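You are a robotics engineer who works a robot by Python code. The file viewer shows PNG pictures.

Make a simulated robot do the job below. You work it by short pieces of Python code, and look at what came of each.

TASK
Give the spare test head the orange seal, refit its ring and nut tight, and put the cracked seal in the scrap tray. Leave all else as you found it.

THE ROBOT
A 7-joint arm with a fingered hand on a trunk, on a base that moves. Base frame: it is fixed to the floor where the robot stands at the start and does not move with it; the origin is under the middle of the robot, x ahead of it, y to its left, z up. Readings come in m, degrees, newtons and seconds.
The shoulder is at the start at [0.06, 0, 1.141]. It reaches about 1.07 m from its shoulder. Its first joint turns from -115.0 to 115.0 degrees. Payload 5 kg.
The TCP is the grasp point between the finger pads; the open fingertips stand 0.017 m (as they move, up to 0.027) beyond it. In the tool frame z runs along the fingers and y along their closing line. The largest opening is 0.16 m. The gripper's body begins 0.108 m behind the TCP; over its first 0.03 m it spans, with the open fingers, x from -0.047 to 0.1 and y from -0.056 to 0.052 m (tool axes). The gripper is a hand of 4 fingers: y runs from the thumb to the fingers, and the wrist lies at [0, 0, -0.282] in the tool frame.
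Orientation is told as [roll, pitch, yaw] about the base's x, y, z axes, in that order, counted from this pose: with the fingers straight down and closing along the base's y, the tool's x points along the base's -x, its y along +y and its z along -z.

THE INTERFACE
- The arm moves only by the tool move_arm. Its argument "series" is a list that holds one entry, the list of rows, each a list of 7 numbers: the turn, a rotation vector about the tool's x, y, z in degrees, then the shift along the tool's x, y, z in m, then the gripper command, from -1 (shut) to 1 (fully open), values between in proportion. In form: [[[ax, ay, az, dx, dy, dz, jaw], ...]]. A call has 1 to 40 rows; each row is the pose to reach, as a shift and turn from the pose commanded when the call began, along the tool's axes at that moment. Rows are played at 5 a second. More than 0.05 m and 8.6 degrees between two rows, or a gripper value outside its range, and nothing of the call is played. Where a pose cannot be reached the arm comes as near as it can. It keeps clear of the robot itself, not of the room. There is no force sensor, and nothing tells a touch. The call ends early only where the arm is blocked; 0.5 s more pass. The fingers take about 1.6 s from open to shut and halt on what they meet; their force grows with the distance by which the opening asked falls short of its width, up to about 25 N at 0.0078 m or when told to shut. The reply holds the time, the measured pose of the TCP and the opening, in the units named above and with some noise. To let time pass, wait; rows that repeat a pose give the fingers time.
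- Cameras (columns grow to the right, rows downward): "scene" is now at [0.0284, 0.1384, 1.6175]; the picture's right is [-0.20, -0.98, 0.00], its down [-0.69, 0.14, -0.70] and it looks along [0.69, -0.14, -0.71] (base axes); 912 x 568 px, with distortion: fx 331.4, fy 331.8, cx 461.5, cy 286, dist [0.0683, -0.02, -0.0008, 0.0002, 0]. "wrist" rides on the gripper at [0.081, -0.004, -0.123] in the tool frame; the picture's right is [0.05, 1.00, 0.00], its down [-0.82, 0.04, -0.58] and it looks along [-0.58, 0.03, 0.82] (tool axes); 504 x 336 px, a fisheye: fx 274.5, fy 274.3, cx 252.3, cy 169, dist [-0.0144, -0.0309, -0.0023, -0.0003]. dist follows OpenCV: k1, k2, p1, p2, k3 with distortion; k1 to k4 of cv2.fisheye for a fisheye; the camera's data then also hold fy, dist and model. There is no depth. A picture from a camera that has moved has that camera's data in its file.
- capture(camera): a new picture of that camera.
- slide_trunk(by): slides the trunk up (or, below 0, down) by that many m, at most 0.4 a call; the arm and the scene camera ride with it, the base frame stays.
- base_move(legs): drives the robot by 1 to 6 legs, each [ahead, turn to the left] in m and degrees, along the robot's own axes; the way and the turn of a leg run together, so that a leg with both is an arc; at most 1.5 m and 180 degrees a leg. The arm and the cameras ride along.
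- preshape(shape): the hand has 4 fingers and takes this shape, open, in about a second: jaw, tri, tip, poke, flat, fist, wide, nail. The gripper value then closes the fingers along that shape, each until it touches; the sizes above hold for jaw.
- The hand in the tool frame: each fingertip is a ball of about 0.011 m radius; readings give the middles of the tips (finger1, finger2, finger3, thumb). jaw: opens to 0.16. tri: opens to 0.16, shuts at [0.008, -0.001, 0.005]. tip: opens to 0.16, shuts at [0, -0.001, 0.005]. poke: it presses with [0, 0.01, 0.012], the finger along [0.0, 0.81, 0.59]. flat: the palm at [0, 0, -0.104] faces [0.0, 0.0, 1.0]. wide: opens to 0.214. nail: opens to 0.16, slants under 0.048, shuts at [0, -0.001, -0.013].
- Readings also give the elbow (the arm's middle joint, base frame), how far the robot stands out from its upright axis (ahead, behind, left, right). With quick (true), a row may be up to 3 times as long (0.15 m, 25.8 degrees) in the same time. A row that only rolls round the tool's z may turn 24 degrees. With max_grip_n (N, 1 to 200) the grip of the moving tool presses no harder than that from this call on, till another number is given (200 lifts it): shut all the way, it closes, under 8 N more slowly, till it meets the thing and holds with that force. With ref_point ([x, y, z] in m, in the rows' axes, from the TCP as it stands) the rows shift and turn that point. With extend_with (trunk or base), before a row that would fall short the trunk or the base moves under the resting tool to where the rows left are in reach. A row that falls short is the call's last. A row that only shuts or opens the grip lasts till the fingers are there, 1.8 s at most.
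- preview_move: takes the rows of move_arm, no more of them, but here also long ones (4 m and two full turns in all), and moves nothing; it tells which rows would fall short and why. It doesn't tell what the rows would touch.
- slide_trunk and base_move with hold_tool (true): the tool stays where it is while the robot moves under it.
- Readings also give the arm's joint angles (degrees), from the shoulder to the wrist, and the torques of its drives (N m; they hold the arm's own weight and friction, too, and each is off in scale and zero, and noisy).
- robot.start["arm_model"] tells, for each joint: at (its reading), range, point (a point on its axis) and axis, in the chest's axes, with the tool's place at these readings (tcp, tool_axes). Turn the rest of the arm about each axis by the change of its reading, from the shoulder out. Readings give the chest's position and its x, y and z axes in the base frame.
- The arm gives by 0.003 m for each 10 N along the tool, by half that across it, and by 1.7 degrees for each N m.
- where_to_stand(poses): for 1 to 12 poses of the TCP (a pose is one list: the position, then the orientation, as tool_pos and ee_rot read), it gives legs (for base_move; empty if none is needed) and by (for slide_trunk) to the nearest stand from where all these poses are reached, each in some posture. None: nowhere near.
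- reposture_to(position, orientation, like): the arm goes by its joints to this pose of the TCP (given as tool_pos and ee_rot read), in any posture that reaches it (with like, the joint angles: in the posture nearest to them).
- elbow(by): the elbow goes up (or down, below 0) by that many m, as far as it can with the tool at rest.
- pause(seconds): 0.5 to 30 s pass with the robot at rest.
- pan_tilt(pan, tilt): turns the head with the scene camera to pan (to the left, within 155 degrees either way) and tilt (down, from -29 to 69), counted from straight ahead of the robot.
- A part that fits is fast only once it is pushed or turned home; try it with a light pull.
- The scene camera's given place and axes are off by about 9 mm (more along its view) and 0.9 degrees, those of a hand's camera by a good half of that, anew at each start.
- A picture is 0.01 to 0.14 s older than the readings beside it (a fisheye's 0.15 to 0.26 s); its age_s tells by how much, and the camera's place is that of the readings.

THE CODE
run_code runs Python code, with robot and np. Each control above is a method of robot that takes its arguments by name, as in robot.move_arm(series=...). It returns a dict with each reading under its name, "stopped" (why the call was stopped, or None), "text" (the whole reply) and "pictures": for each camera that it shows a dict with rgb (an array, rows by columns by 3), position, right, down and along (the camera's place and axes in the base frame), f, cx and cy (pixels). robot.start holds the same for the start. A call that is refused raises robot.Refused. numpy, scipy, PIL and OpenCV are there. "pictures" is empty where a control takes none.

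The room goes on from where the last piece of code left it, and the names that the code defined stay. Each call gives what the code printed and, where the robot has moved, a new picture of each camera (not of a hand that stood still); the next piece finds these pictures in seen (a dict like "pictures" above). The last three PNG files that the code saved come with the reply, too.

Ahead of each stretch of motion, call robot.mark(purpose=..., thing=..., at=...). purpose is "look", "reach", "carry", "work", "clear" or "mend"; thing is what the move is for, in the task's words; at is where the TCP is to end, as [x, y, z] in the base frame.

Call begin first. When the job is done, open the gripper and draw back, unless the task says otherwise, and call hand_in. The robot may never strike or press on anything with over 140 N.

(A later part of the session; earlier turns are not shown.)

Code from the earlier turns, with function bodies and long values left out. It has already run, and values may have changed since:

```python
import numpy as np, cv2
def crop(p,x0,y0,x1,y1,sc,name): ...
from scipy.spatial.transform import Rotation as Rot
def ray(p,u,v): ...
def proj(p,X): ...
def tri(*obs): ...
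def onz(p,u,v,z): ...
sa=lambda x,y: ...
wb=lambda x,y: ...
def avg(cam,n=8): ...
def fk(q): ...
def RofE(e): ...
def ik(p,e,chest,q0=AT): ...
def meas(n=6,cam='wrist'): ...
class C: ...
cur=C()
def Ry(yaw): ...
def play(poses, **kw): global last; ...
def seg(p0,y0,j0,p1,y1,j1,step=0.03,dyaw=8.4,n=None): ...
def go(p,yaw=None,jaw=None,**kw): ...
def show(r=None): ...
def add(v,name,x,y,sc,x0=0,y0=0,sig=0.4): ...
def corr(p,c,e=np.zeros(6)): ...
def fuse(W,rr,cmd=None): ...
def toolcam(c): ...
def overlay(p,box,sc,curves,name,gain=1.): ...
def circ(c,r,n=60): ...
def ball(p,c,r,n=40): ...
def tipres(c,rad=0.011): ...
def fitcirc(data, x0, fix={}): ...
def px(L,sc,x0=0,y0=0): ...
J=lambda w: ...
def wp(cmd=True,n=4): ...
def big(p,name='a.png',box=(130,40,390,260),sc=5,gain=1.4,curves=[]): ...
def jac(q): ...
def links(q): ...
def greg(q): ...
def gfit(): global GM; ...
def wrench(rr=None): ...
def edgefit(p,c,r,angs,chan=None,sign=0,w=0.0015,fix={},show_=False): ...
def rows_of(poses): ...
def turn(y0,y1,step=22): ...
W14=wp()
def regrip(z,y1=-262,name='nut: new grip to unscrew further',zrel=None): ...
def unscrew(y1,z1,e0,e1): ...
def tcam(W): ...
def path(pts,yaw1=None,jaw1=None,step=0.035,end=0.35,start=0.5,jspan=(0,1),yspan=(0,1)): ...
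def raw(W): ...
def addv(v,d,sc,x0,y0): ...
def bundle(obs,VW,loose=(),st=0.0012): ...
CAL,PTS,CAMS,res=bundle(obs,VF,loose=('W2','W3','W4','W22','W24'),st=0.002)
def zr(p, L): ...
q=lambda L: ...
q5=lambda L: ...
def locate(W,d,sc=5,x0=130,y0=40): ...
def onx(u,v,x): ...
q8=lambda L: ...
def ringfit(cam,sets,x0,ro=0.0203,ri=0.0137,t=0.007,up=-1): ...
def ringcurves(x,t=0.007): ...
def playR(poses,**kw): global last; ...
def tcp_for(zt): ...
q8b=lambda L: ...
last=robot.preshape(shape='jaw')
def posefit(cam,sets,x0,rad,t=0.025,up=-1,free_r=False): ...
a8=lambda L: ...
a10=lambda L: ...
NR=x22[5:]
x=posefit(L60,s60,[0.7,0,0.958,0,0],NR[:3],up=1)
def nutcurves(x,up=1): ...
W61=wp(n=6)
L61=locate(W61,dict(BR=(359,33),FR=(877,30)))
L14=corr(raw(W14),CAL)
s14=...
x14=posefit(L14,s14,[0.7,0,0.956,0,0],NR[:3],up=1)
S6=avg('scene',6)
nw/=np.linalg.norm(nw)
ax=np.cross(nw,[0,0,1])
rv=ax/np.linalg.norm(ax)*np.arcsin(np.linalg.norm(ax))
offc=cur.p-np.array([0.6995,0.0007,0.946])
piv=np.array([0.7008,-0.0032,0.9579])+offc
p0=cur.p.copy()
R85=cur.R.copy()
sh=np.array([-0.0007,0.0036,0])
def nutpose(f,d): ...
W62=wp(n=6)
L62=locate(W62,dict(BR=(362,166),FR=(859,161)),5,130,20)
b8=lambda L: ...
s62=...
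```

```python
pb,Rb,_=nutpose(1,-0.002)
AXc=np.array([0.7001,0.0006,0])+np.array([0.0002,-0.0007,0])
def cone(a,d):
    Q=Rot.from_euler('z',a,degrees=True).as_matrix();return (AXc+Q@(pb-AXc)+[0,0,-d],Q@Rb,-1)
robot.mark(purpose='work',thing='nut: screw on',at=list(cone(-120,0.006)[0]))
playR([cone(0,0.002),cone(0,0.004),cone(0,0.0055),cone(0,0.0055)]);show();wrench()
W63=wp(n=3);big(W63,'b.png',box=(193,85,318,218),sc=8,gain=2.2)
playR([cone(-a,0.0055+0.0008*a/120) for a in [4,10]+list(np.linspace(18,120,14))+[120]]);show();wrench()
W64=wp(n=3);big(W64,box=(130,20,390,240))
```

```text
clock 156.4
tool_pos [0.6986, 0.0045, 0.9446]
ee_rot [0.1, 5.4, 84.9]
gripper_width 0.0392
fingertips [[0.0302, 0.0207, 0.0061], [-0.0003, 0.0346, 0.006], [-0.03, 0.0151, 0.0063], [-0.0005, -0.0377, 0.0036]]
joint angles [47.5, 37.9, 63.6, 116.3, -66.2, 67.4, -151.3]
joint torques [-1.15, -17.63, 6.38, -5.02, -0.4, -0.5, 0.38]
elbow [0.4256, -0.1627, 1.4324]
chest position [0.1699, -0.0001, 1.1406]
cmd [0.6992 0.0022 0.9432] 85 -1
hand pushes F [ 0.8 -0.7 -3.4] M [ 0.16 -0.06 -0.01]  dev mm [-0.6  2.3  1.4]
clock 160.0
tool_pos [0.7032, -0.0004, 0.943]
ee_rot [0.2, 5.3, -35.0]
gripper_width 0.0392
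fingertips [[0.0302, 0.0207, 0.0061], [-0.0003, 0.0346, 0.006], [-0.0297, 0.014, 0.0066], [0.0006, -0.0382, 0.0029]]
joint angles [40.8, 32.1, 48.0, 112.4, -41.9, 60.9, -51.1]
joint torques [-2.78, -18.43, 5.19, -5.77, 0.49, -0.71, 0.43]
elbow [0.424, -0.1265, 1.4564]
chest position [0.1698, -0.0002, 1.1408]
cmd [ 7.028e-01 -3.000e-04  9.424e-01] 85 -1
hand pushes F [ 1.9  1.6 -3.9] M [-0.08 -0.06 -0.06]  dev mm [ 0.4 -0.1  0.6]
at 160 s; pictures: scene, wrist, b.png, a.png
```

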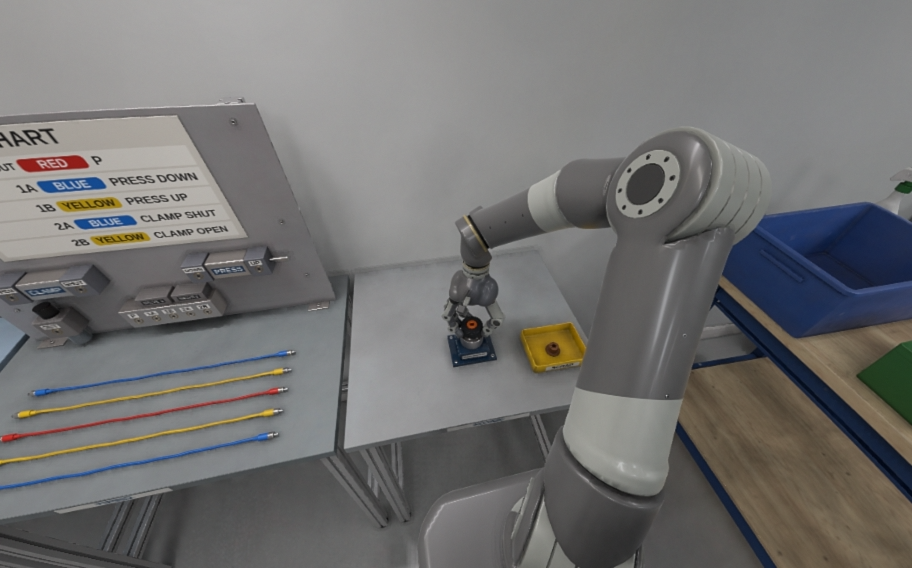

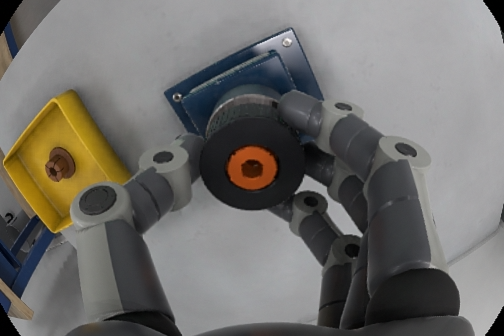

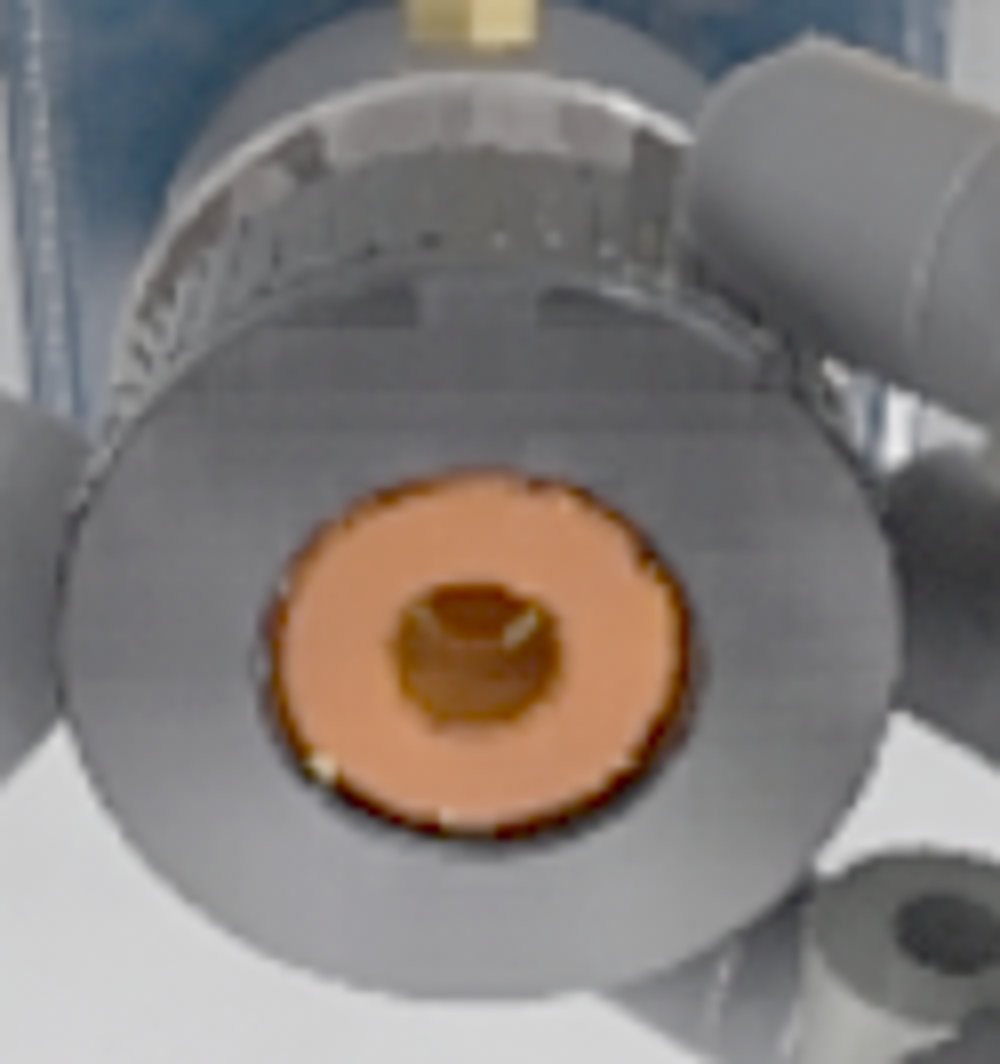

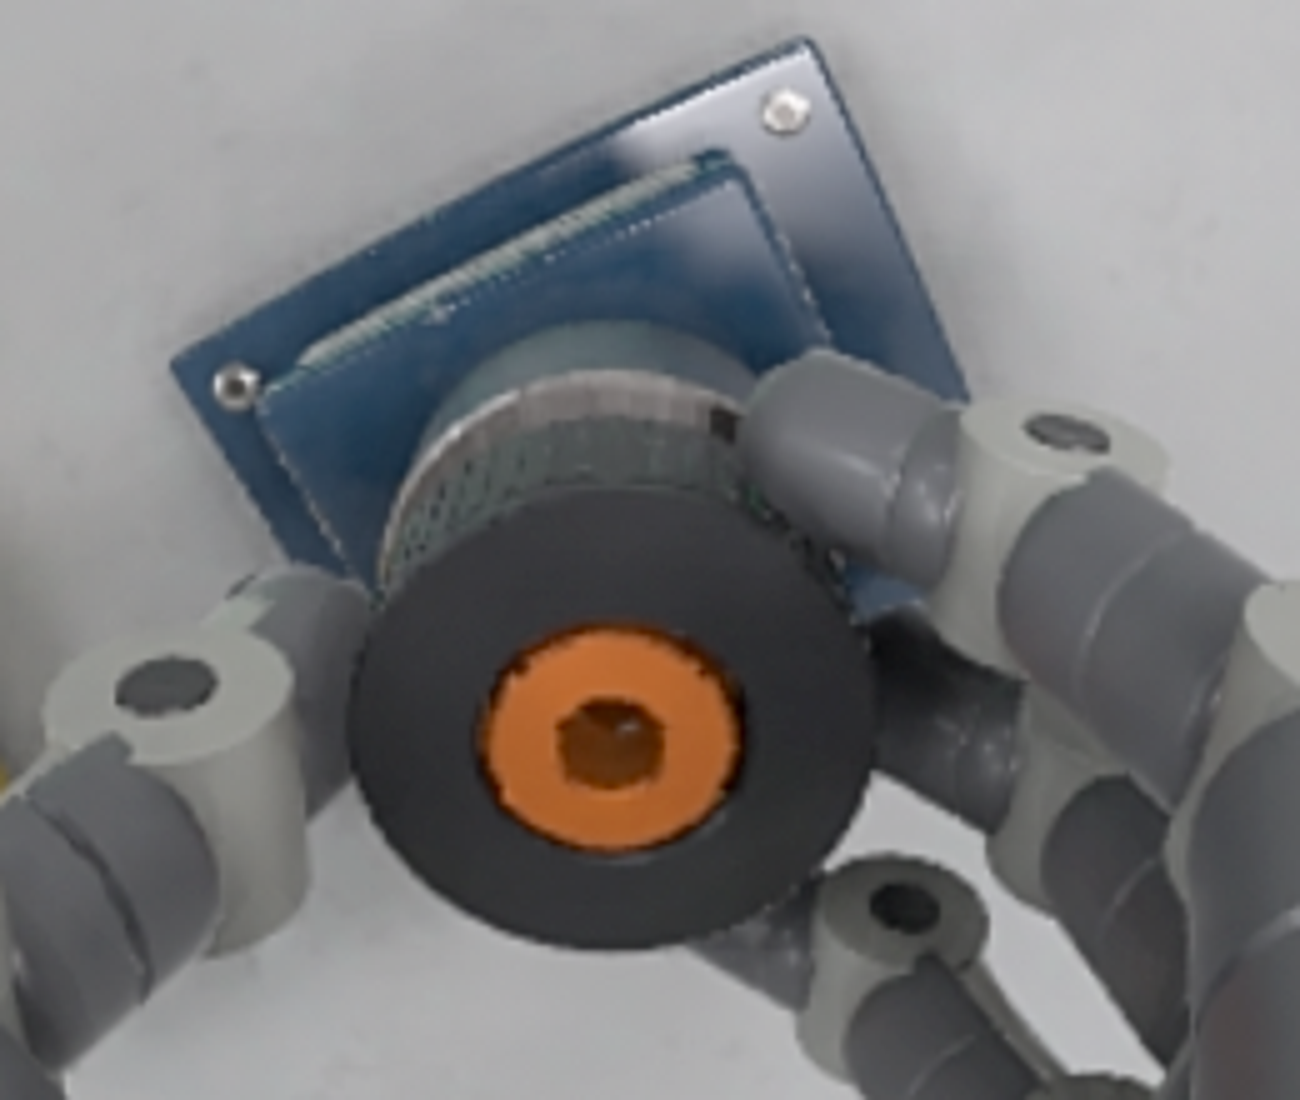

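```python
robot.mark(purpose='work',thing='nut: screw on',at=list(cone(-345,0.007)[0]))
As=[125]+list(np.linspace(133,345,26))
playR([cone(-a,0.0063+0.001*(a-120)/225) for a in As]);show();wrench()
playR([cone(-345,0.004),cone(-345,0.002),cone(-345,0.002)]);show();wrench()
W65=wp(n=3);big(W65,box=(130,20,390,240))
```

```text
clock 165.7
tool_pos [0.6982, 0.0029, 0.9434]
ee_rot [0.1, 5.1, 99.8]
gripper_width 0.0388
fingertips [[0.0302, 0.0207, 0.0061], [0.0, 0.0352, 0.0058], [-0.0297, 0.014, 0.0066], [0.0006, -0.0382, 0.0029]]
joint angles [-4.9, 20.5, -1.7, 117.6, -19.5, 48.5, 165.8]
joint torques [-2.0, -18.88, -1.15, -6.66, -0.26, -0.96, 0.46]
elbow [0.4036, 0.0129, 1.4901]
chest position [0.1697, 0.0001, 1.1404]
cmd [0.6986 0.0018 0.9414] 85 -1
hand pushes F [ 1.9 -0.2 -3.8] M [ 0.01 -0.01 -0.1 ]  dev mm [-0.4  1.1  2. ]
clock 166.3
tool_pos [0.6974, 0.0029, 0.9442]
ee_rot [0.3, 5.2, 100.1]
gripper_width 0.0388
fingertips [[0.0302, 0.0207, 0.0061], [0.0, 0.0352, 0.0058], [-0.0297, 0.014, 0.0066], [0.0006, -0.0382, 0.0029]]
joint angles [-4.9, 20.3, -1.7, 117.6, -19.5, 48.8, 165.5]
joint torques [-1.81, -24.36, -1.1, -9.77, -0.41, -0.72, 0.33]
elbow [0.402, 0.0115, 1.4889]
chest position [0.1707, -0.0, 1.1401]
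cmd [0.6986 0.0018 0.9467] 85 -1
hand pushes F [ 0.7 -0.3  8.9] M [0.18 0.05 0.02]  dev mm [-1.2  1.1 -2.5]
at 166 s; pictures: scene, wrist, a.png
```

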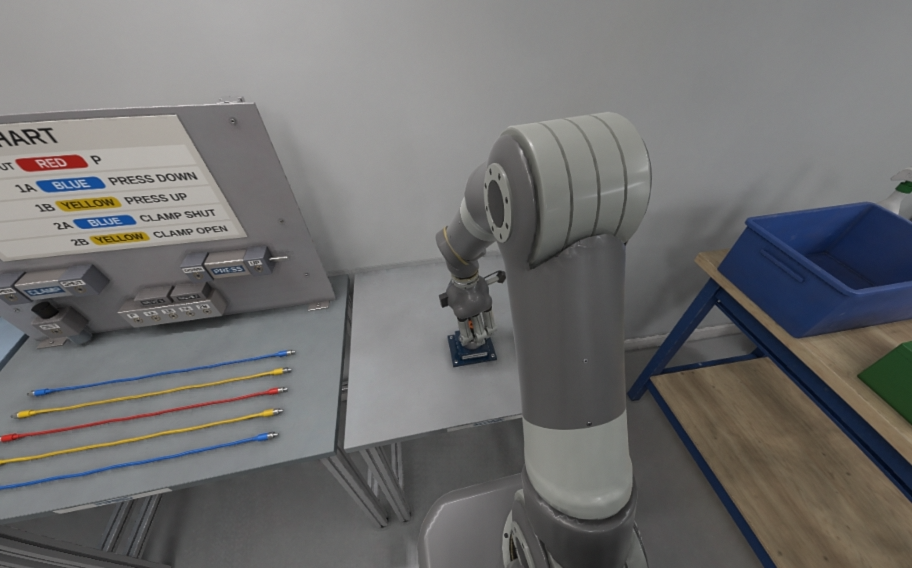

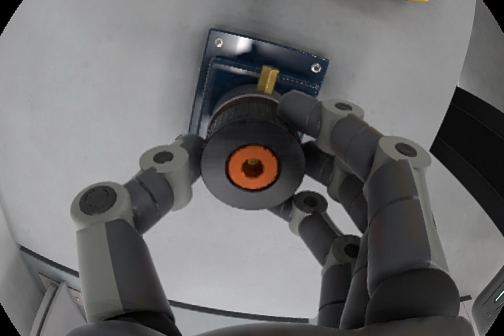

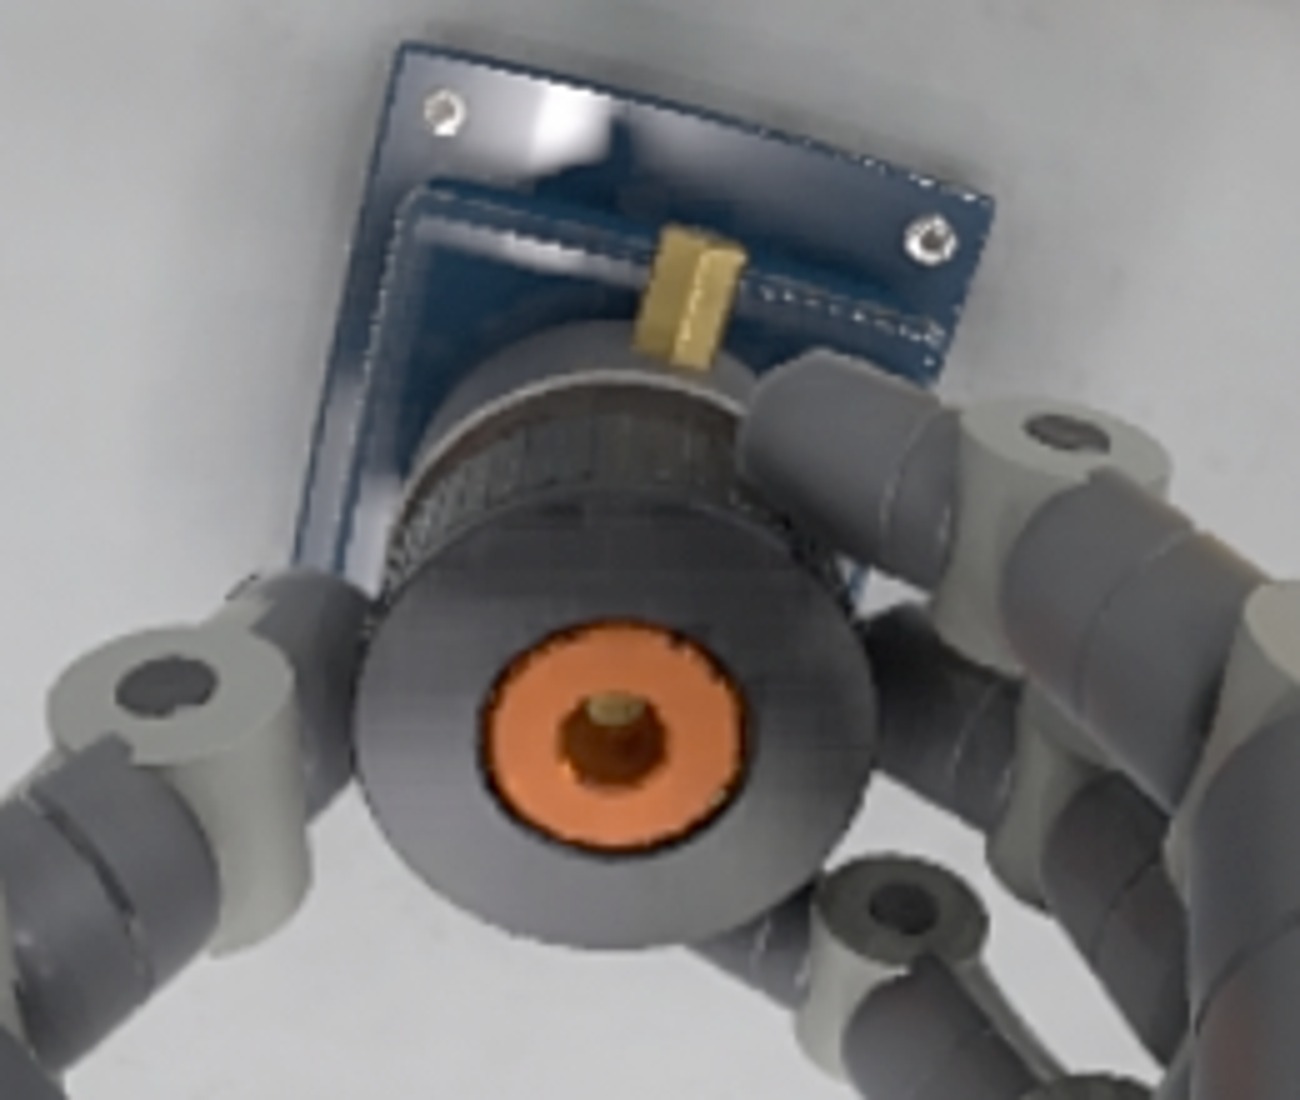

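```python
H=np.array([0.7000,-0.0003])
robot.mark(purpose='work',thing='nut: new grip to screw on further',at=[*H,0.944])
p1,R1,_=cone(-345,0.0055)
playR([(p1,R1,-1),(p1,R1,J(0.078)),([*H,0.944],Ry(-255),J(0.078))]);cur.yaw=-255
play([([*H,0.944],y,J(0.078)) for y in turn(-255,92,23.5)]+[([*H,0.944],92,-1)]);show();wrench()
W66=wp(n=3);big(W66,'b.png')
def screw(y1,z1,e0,e1,step=19):
    robot.mark(purpose='work',thing='nut: screw on',at=[*H,z1])
    ys=turn(cur.yaw,y1,step);z0=cur.p[2];n=len(ys)
    P=[(np.array([*H,z0+(z1-z0)*(k+1)/n])+Ry(y)@np.array([-(e0+(e1-e0)*min(1,(k+1)/6)),0,0]),y,-1) for k,y in enumerate(ys)]
    play(P);show();return wrench()
screw(-262,0.9422,0,0.001)
W67=wp(n=3);big(W67)
```

```text
clock 174.0
tool_pos [0.7001, -0.0008, 0.9441]
ee_rot [-0.1, 0.0, 91.8]
gripper_width 0.0461
fingertips [[0.0299, 0.0251, 0.0071], [-0.0004, 0.0386, 0.0073], [-0.0298, 0.0278, 0.0056], [0.0003, -0.0396, 0.0045]]
joint angles [53.0, 39.8, 66.5, 116.7, -63.1, 64.4, -161.5]
joint torques [-1.66, -18.5, 7.59, -5.55, -0.12, -0.57, 0.32]
elbow [0.4145, -0.1828, 1.4291]
chest position [0.1716, -0.0001, 1.1412]
cmd [ 7.00e-01 -3.00e-04  9.44e-01] 92 -1
hand pushes F [ 0.3 -0.5  0.1] M [ 0.   -0.03  0.04]  dev mm [ 0.1 -0.5  0.1]
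clock 178.6
tool_pos [0.6999, -0.0002, 0.9415]
ee_rot [0.2, 0.0, 97.6]
gripper_width 0.0382
fingertips [[0.0302, 0.017, 0.0064], [-0.0004, 0.0359, 0.006], [-0.0298, 0.0186, 0.005], [-0.0002, -0.0365, 0.0039]]
joint angles [-0.7, 21.0, -0.5, 116.7, -12.9, 49.5, 159.5]
joint torques [-2.22, -21.57, 0.37, -6.05, 0.16, 0.27, 0.44]
elbow [0.4066, 0.0006, 1.4875]
chest position [0.172, -0.0001, 1.1409]
cmd [6.999e-01 7.000e-04 9.422e-01] -262.0 -1
hand pushes F [-3.   1.1  3.3] M [-0.13 -0.06 -0.07]  dev mm [ 0.  -0.9 -0.7]
at 179 s; pictures: scene, wrist, b.png, a.png
```

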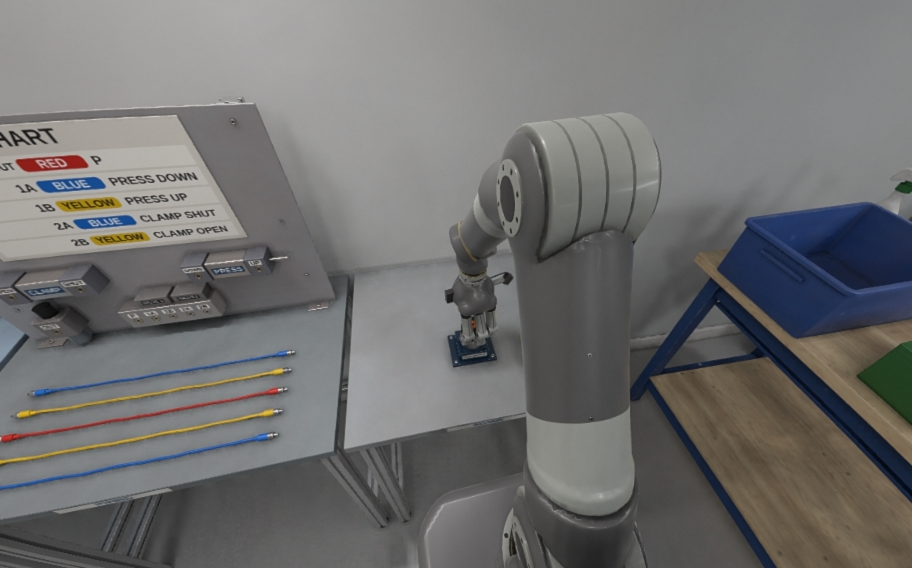

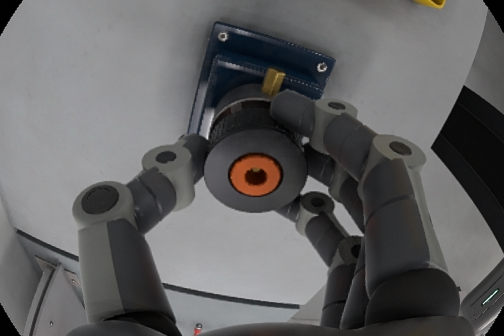

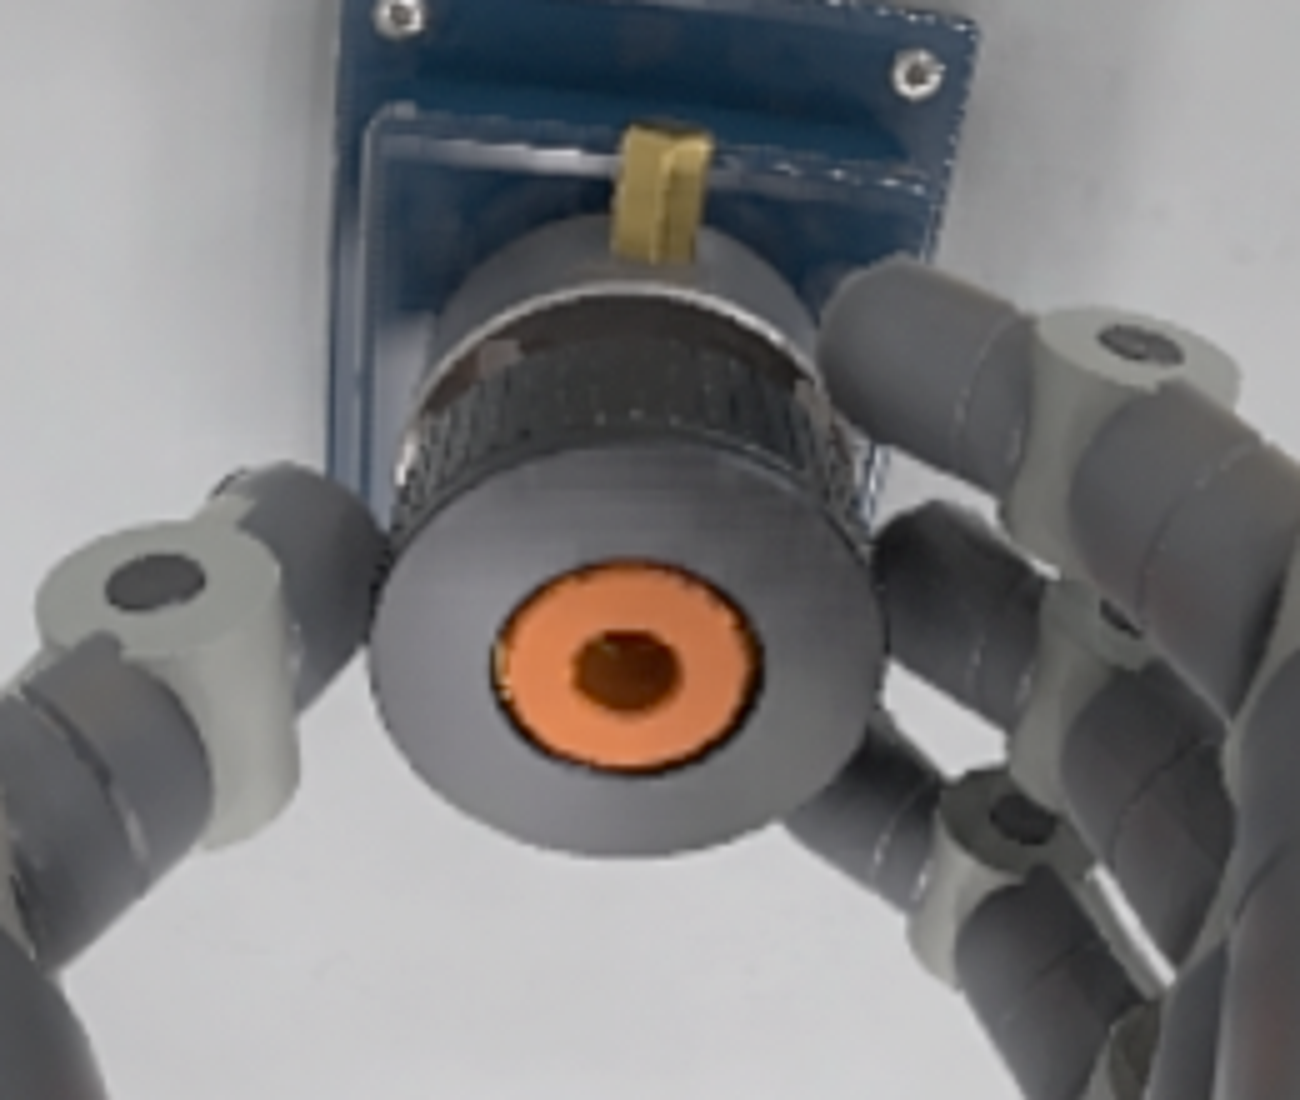

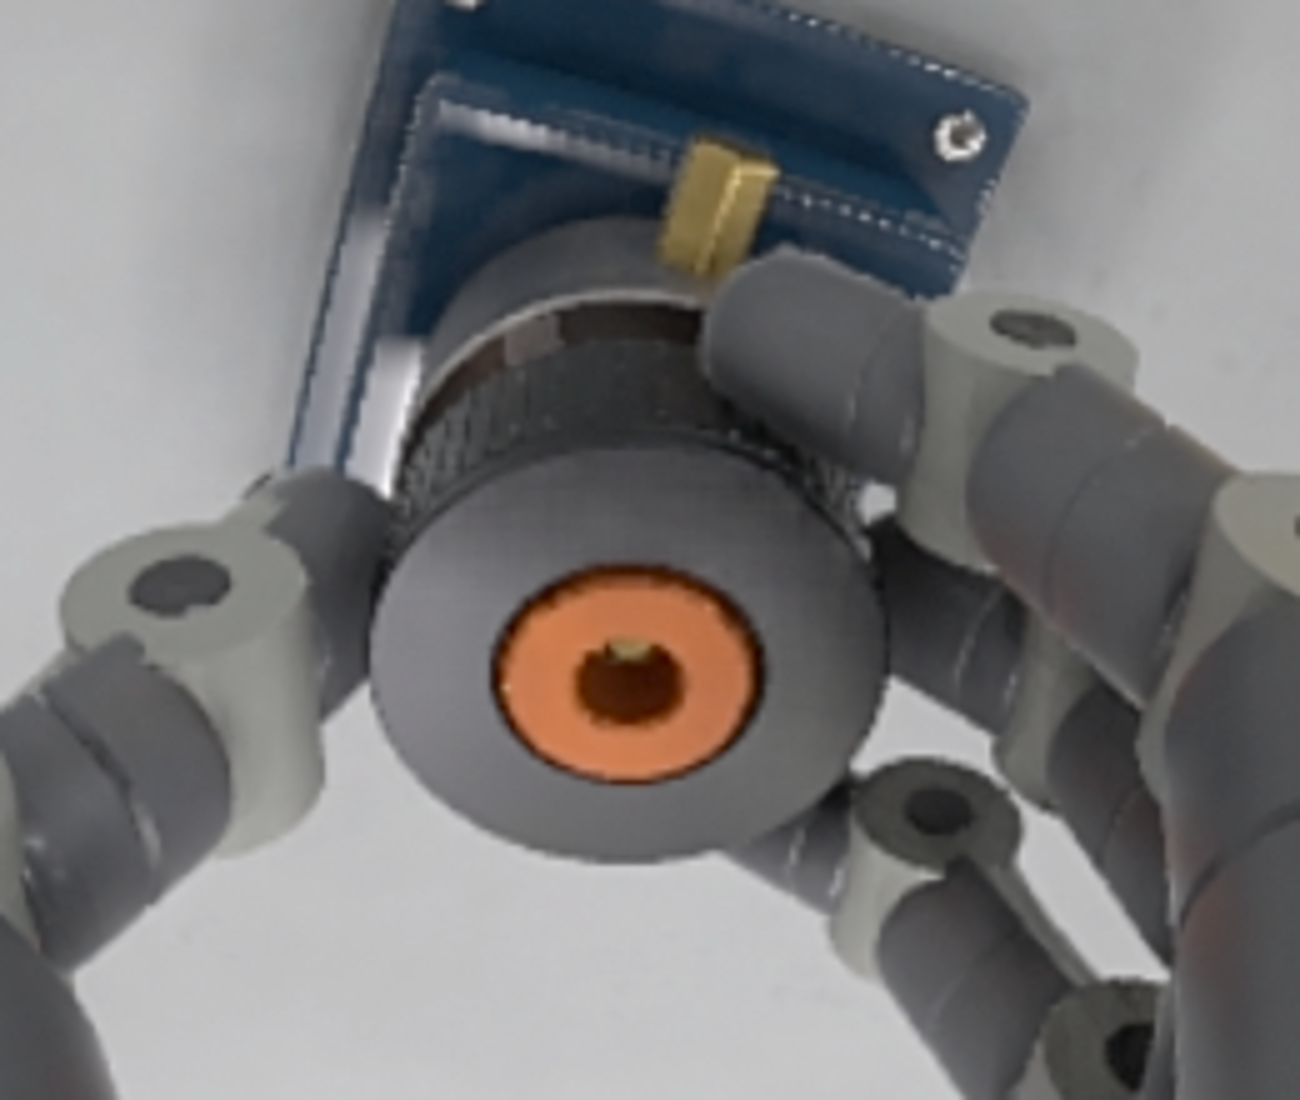

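```python
H=np.array([0.7001,0.0001])
regrip(0.9425,92,'nut: new grip to screw on further',zrel=0.9422);show();wrench()
screw(-262,0.9403,0,0.0003)
W68=wp(n=3);big(W68)
```

```text
clock 185.4
tool_pos [0.7004, -0.0001, 0.9416]
ee_rot [0.0, 0.0, 91.8]
gripper_width 0.0455
fingertips [[0.03, 0.0284, 0.0062], [-0.0001, 0.0373, 0.007], [-0.0294, 0.027, 0.006], [0.0005, -0.0383, 0.0041]]
joint angles [52.6, 39.6, 66.0, 116.7, -62.7, 64.2, -161.6]
joint torques [-1.81, -17.8, 7.87, -5.17, -0.05, -0.38, 0.34]
elbow [0.4178, -0.1831, 1.4274]
chest position [0.1716, -0.0001, 1.1407]
cmd [7.001e-01 1.000e-04 9.425e-01] 92 -1
hand pushes F [-0.1  0.  -0.4] M [-0.1  -0.01  0.03]  dev mm [ 0.3 -0.2 -0.9]
clock 190.0
tool_pos [0.7009, 0.0001, 0.94]
ee_rot [0.2, 0.1, 97.8]
gripper_width 0.04
fingertips [[0.0301, 0.021, 0.0054], [-0.0005, 0.037, 0.0061], [-0.0295, 0.0189, 0.0064], [0.0004, -0.0368, 0.0046]]
joint angles [-0.1, 21.3, 0.2, 116.6, -13.2, 49.2, 159.7]
joint torques [-2.56, -19.97, -0.18, -6.54, -0.15, -0.44, 0.39]
elbow [0.4099, 0.0002, 1.489]
chest position [0.1716, -0.0001, 1.1412]
cmd [7.001e-01 4.000e-04 9.403e-01] -262.0 -1
hand pushes F [ 0.2  0.6 -1. ] M [-0.35  0.05 -0.02]  dev mm [ 0.8 -0.3 -0.3]
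at 190 s; pictures: scene, wrist, a.png
```

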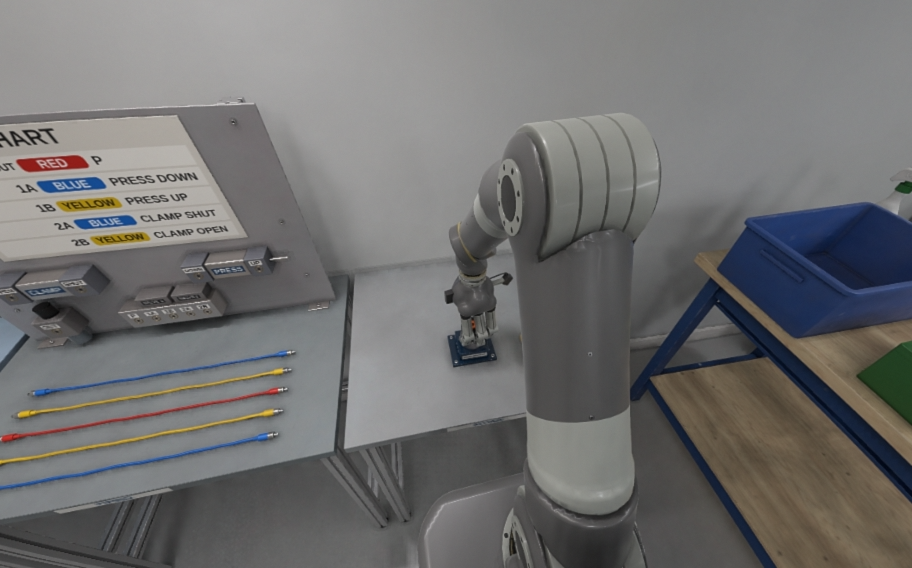

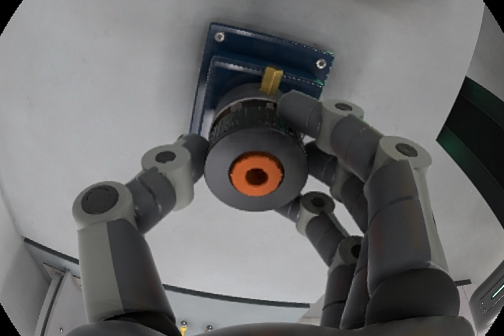

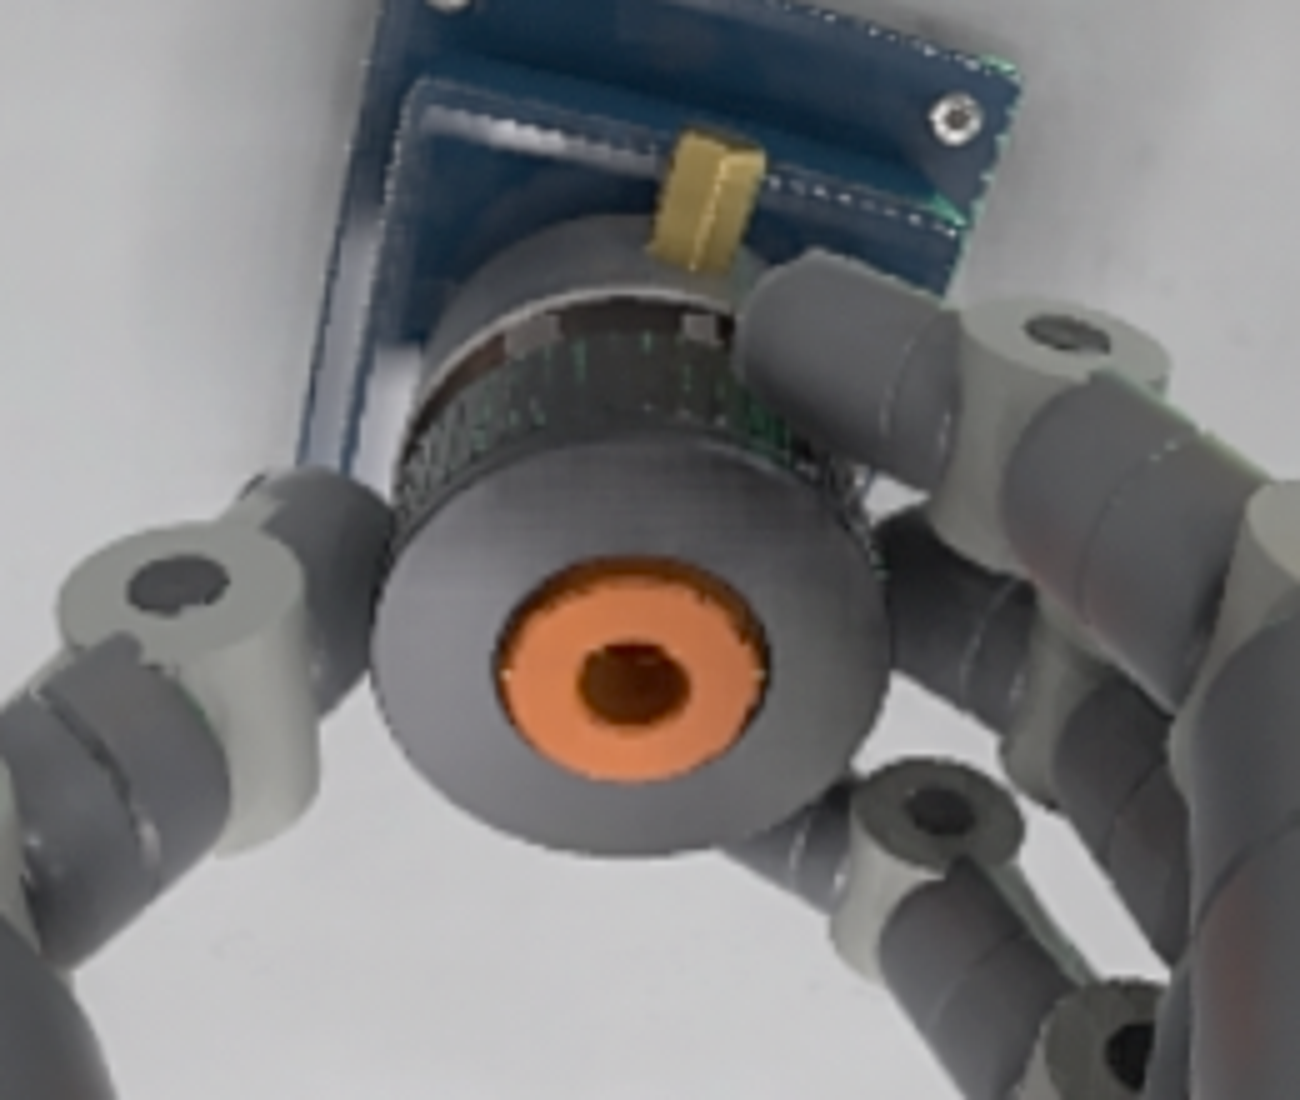

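```python
regrip(0.9405,92,'nut: new grip to screw on further',zrel=0.9403);show();wrench()
w=screw(-180,0.9388,0,0.0003)
if abs(last['joint torques'][6]-0.37)<0.25 and not last['stopped']:
    w=screw(-262,0.9384,0.0003,0.0003,step=14)
W69=wp(n=3);big(W69)
```

```text
clock 197.1
tool_pos [0.6993, 0.0011, 0.9404]
ee_rot [0.0, -0.1, 91.7]
gripper_width 0.0461
fingertips [[0.0294, 0.0268, 0.0064], [-0.0004, 0.0385, 0.0076], [-0.0305, 0.0271, 0.0059], [-0.0002, -0.0391, 0.0032]]
joint angles [53.0, 40.4, 66.6, 116.8, -63.9, 64.4, -160.8]
joint torques [-1.24, -18.64, 7.79, -4.61, -0.12, -0.55, 0.44]
elbow [0.4199, -0.19, 1.4274]
chest position [0.1716, -0.0001, 1.1411]
cmd [7.001e-01 1.000e-04 9.405e-01] 92 -1
hand pushes F [-0.7 -0.5 -0.6] M [-0.06 -0.31 -0.07]  dev mm [-0.8  1.  -0.1]
clock 200.9
tool_pos [0.7011, 0.0014, 0.9381]
ee_rot [0.0, 0.3, 179.8]
gripper_width 0.0382
fingertips [[0.0304, 0.0165, 0.0058], [-0.0002, 0.0367, 0.0071], [-0.0301, 0.019, 0.0067], [0.0004, -0.0357, 0.0041]]
joint angles [14.0, 22.0, 16.3, 117.1, -21.8, 48.7, 85.2]
joint torques [-0.74, -20.76, -0.66, -7.06, -0.5, -0.52, 0.52]
elbow [0.4082, -0.0311, 1.4845]
chest position [0.1716, 0.0002, 1.1417]
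cmd [6.998e-01 1.000e-04 9.388e-01] -180.0 -1
hand pushes F [ 0.3 -2.8  0.7] M [-0.14  0.01 -0.15]  dev mm [ 1.3  1.3 -0.7]
clock 202.8
tool_pos [0.7004, 0.0002, 0.9377]
ee_rot [0.0, 0.2, 97.3]
gripper_width 0.0382
fingertips [[0.0304, 0.0165, 0.0058], [-0.0002, 0.0367, 0.0071], [-0.0301, 0.019, 0.0067], [0.0004, -0.0357, 0.0041]]
joint angles [0.6, 21.3, 1.0, 116.9, -13.5, 48.7, 160.6]
joint torques [-3.71, -20.28, 0.33, -5.26, 0.49, 0.18, 0.4]
elbow [0.4108, -0.0017, 1.4882]
chest position [0.1728, -0.0008, 1.1396]
cmd [7.001e-01 4.000e-04 9.384e-01] -262.0 -1
hand pushes F [-2.6  2.5  0.1] M [-0.08 -0.09 -0.04]  dev mm [ 0.3 -0.2 -0.7]
at 203 s; pictures: scene, wrist, a.png
```

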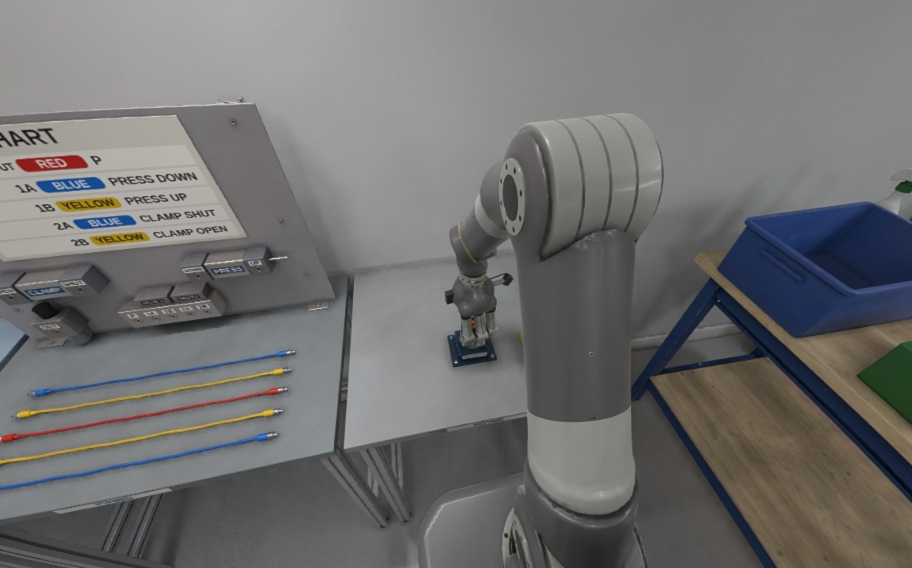

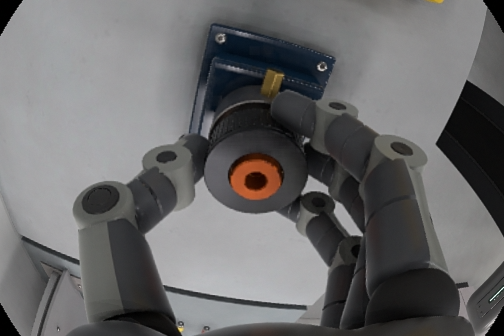

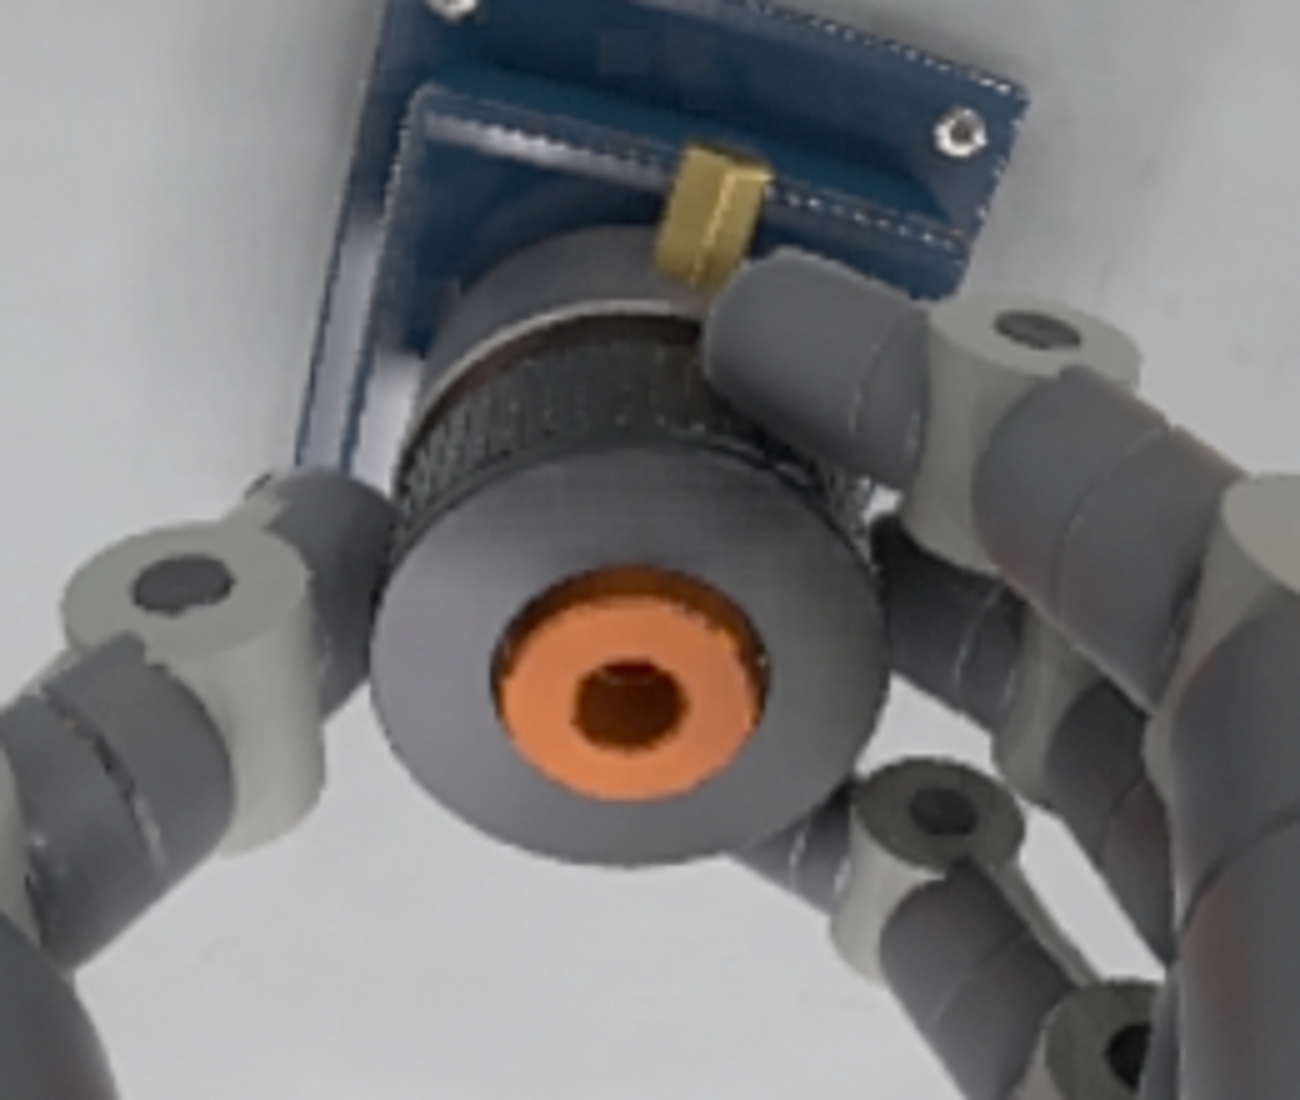

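```python
regrip(0.939,20,'nut: new grip to tighten',zrel=0.9384);show();wrench()
def tight_step(dy,n=3):
    y0=cur.yaw;z=cur.p[2]-0.0015*dy/360-0.0002
    play([([*H,z],y0-dy*(k+1)/n,-1) for k in range(n)])
    t7=last['joint torques'][6]-0.37;lag=(last['ee_rot'][2]-cur.yaw+180)%360-180
    print('yaw',cur.yaw,'t7',round(t7,2),'lag',round(lag,1),last['stopped'],last['gripper_width']);return t7,lag
robot.mark(purpose='work',thing='nut: tighten',at=[*H,0.938])
for dy,n in [(60,5)]+[(40,4)]*5:
    t7,lag=tight_step(dy,n)
    if t7>0.3 or lag>1.5 or last['stopped']: break
show();wrench()
W70=wp(n=3);big(W70)
```

```text
clock 209.2
tool_pos [0.7006, 0.0015, 0.9393]
ee_rot [0.0, 0.0, 19.8]
gripper_width 0.0466
fingertips [[0.03, 0.0276, 0.0054], [0.0003, 0.0372, 0.0067], [-0.03, 0.0269, 0.0058], [0.0003, -0.0411, 0.0041]]
joint angles [46.3, 33.4, 56.4, 117.0, -52.7, 57.7, -93.9]
joint torques [-2.4, -18.05, 5.69, -5.7, -0.15, -0.46, 0.48]
elbow [0.4157, -0.1451, 1.4539]
chest position [0.1718, -0.0003, 1.1413]
cmd [7.001e-01 1.000e-04 9.390e-01] 20 -1
hand pushes F [ 0.6  0.5 -1.7] M [-0.35 -0.   -0.11]  dev mm [0.5 1.4 0.3]
yaw -40.0 t7 0.09 lag -0.1 None 0.0394
yaw -80.0 t7 0.23 lag -0.2 None 0.0398
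yaw -120.0 t7 0.51 lag 0.5 None 0.0398
clock 213.0
tool_pos [0.7005, 0.0008, 0.9375]
ee_rot [0.1, 0.0, -119.5]
gripper_width 0.0398
fingertips [[0.03, 0.0153, 0.0052], [-0.001, 0.0344, 0.0058], [-0.0305, 0.0199, 0.0064], [-0.0002, -0.0381, 0.0039]]
joint angles [24.6, 24.0, 28.8, 116.9, -29.8, 50.1, 30.7]
joint torques [-0.28, -20.62, -0.29, -6.91, -0.13, -0.2, 0.88]
elbow [0.4139, -0.0617, 1.4815]
chest position [0.1714, -0.0006, 1.1417]
cmd [7.001e-01 1.000e-04 9.378e-01] -120.0 -1
hand pushes F [-0.1 -3.3  0.9] M [ 0.05 -0.03 -0.52]  dev mm [ 0.4  0.7 -0.3]
at 213 s; pictures: scene, wrist, a.png
```

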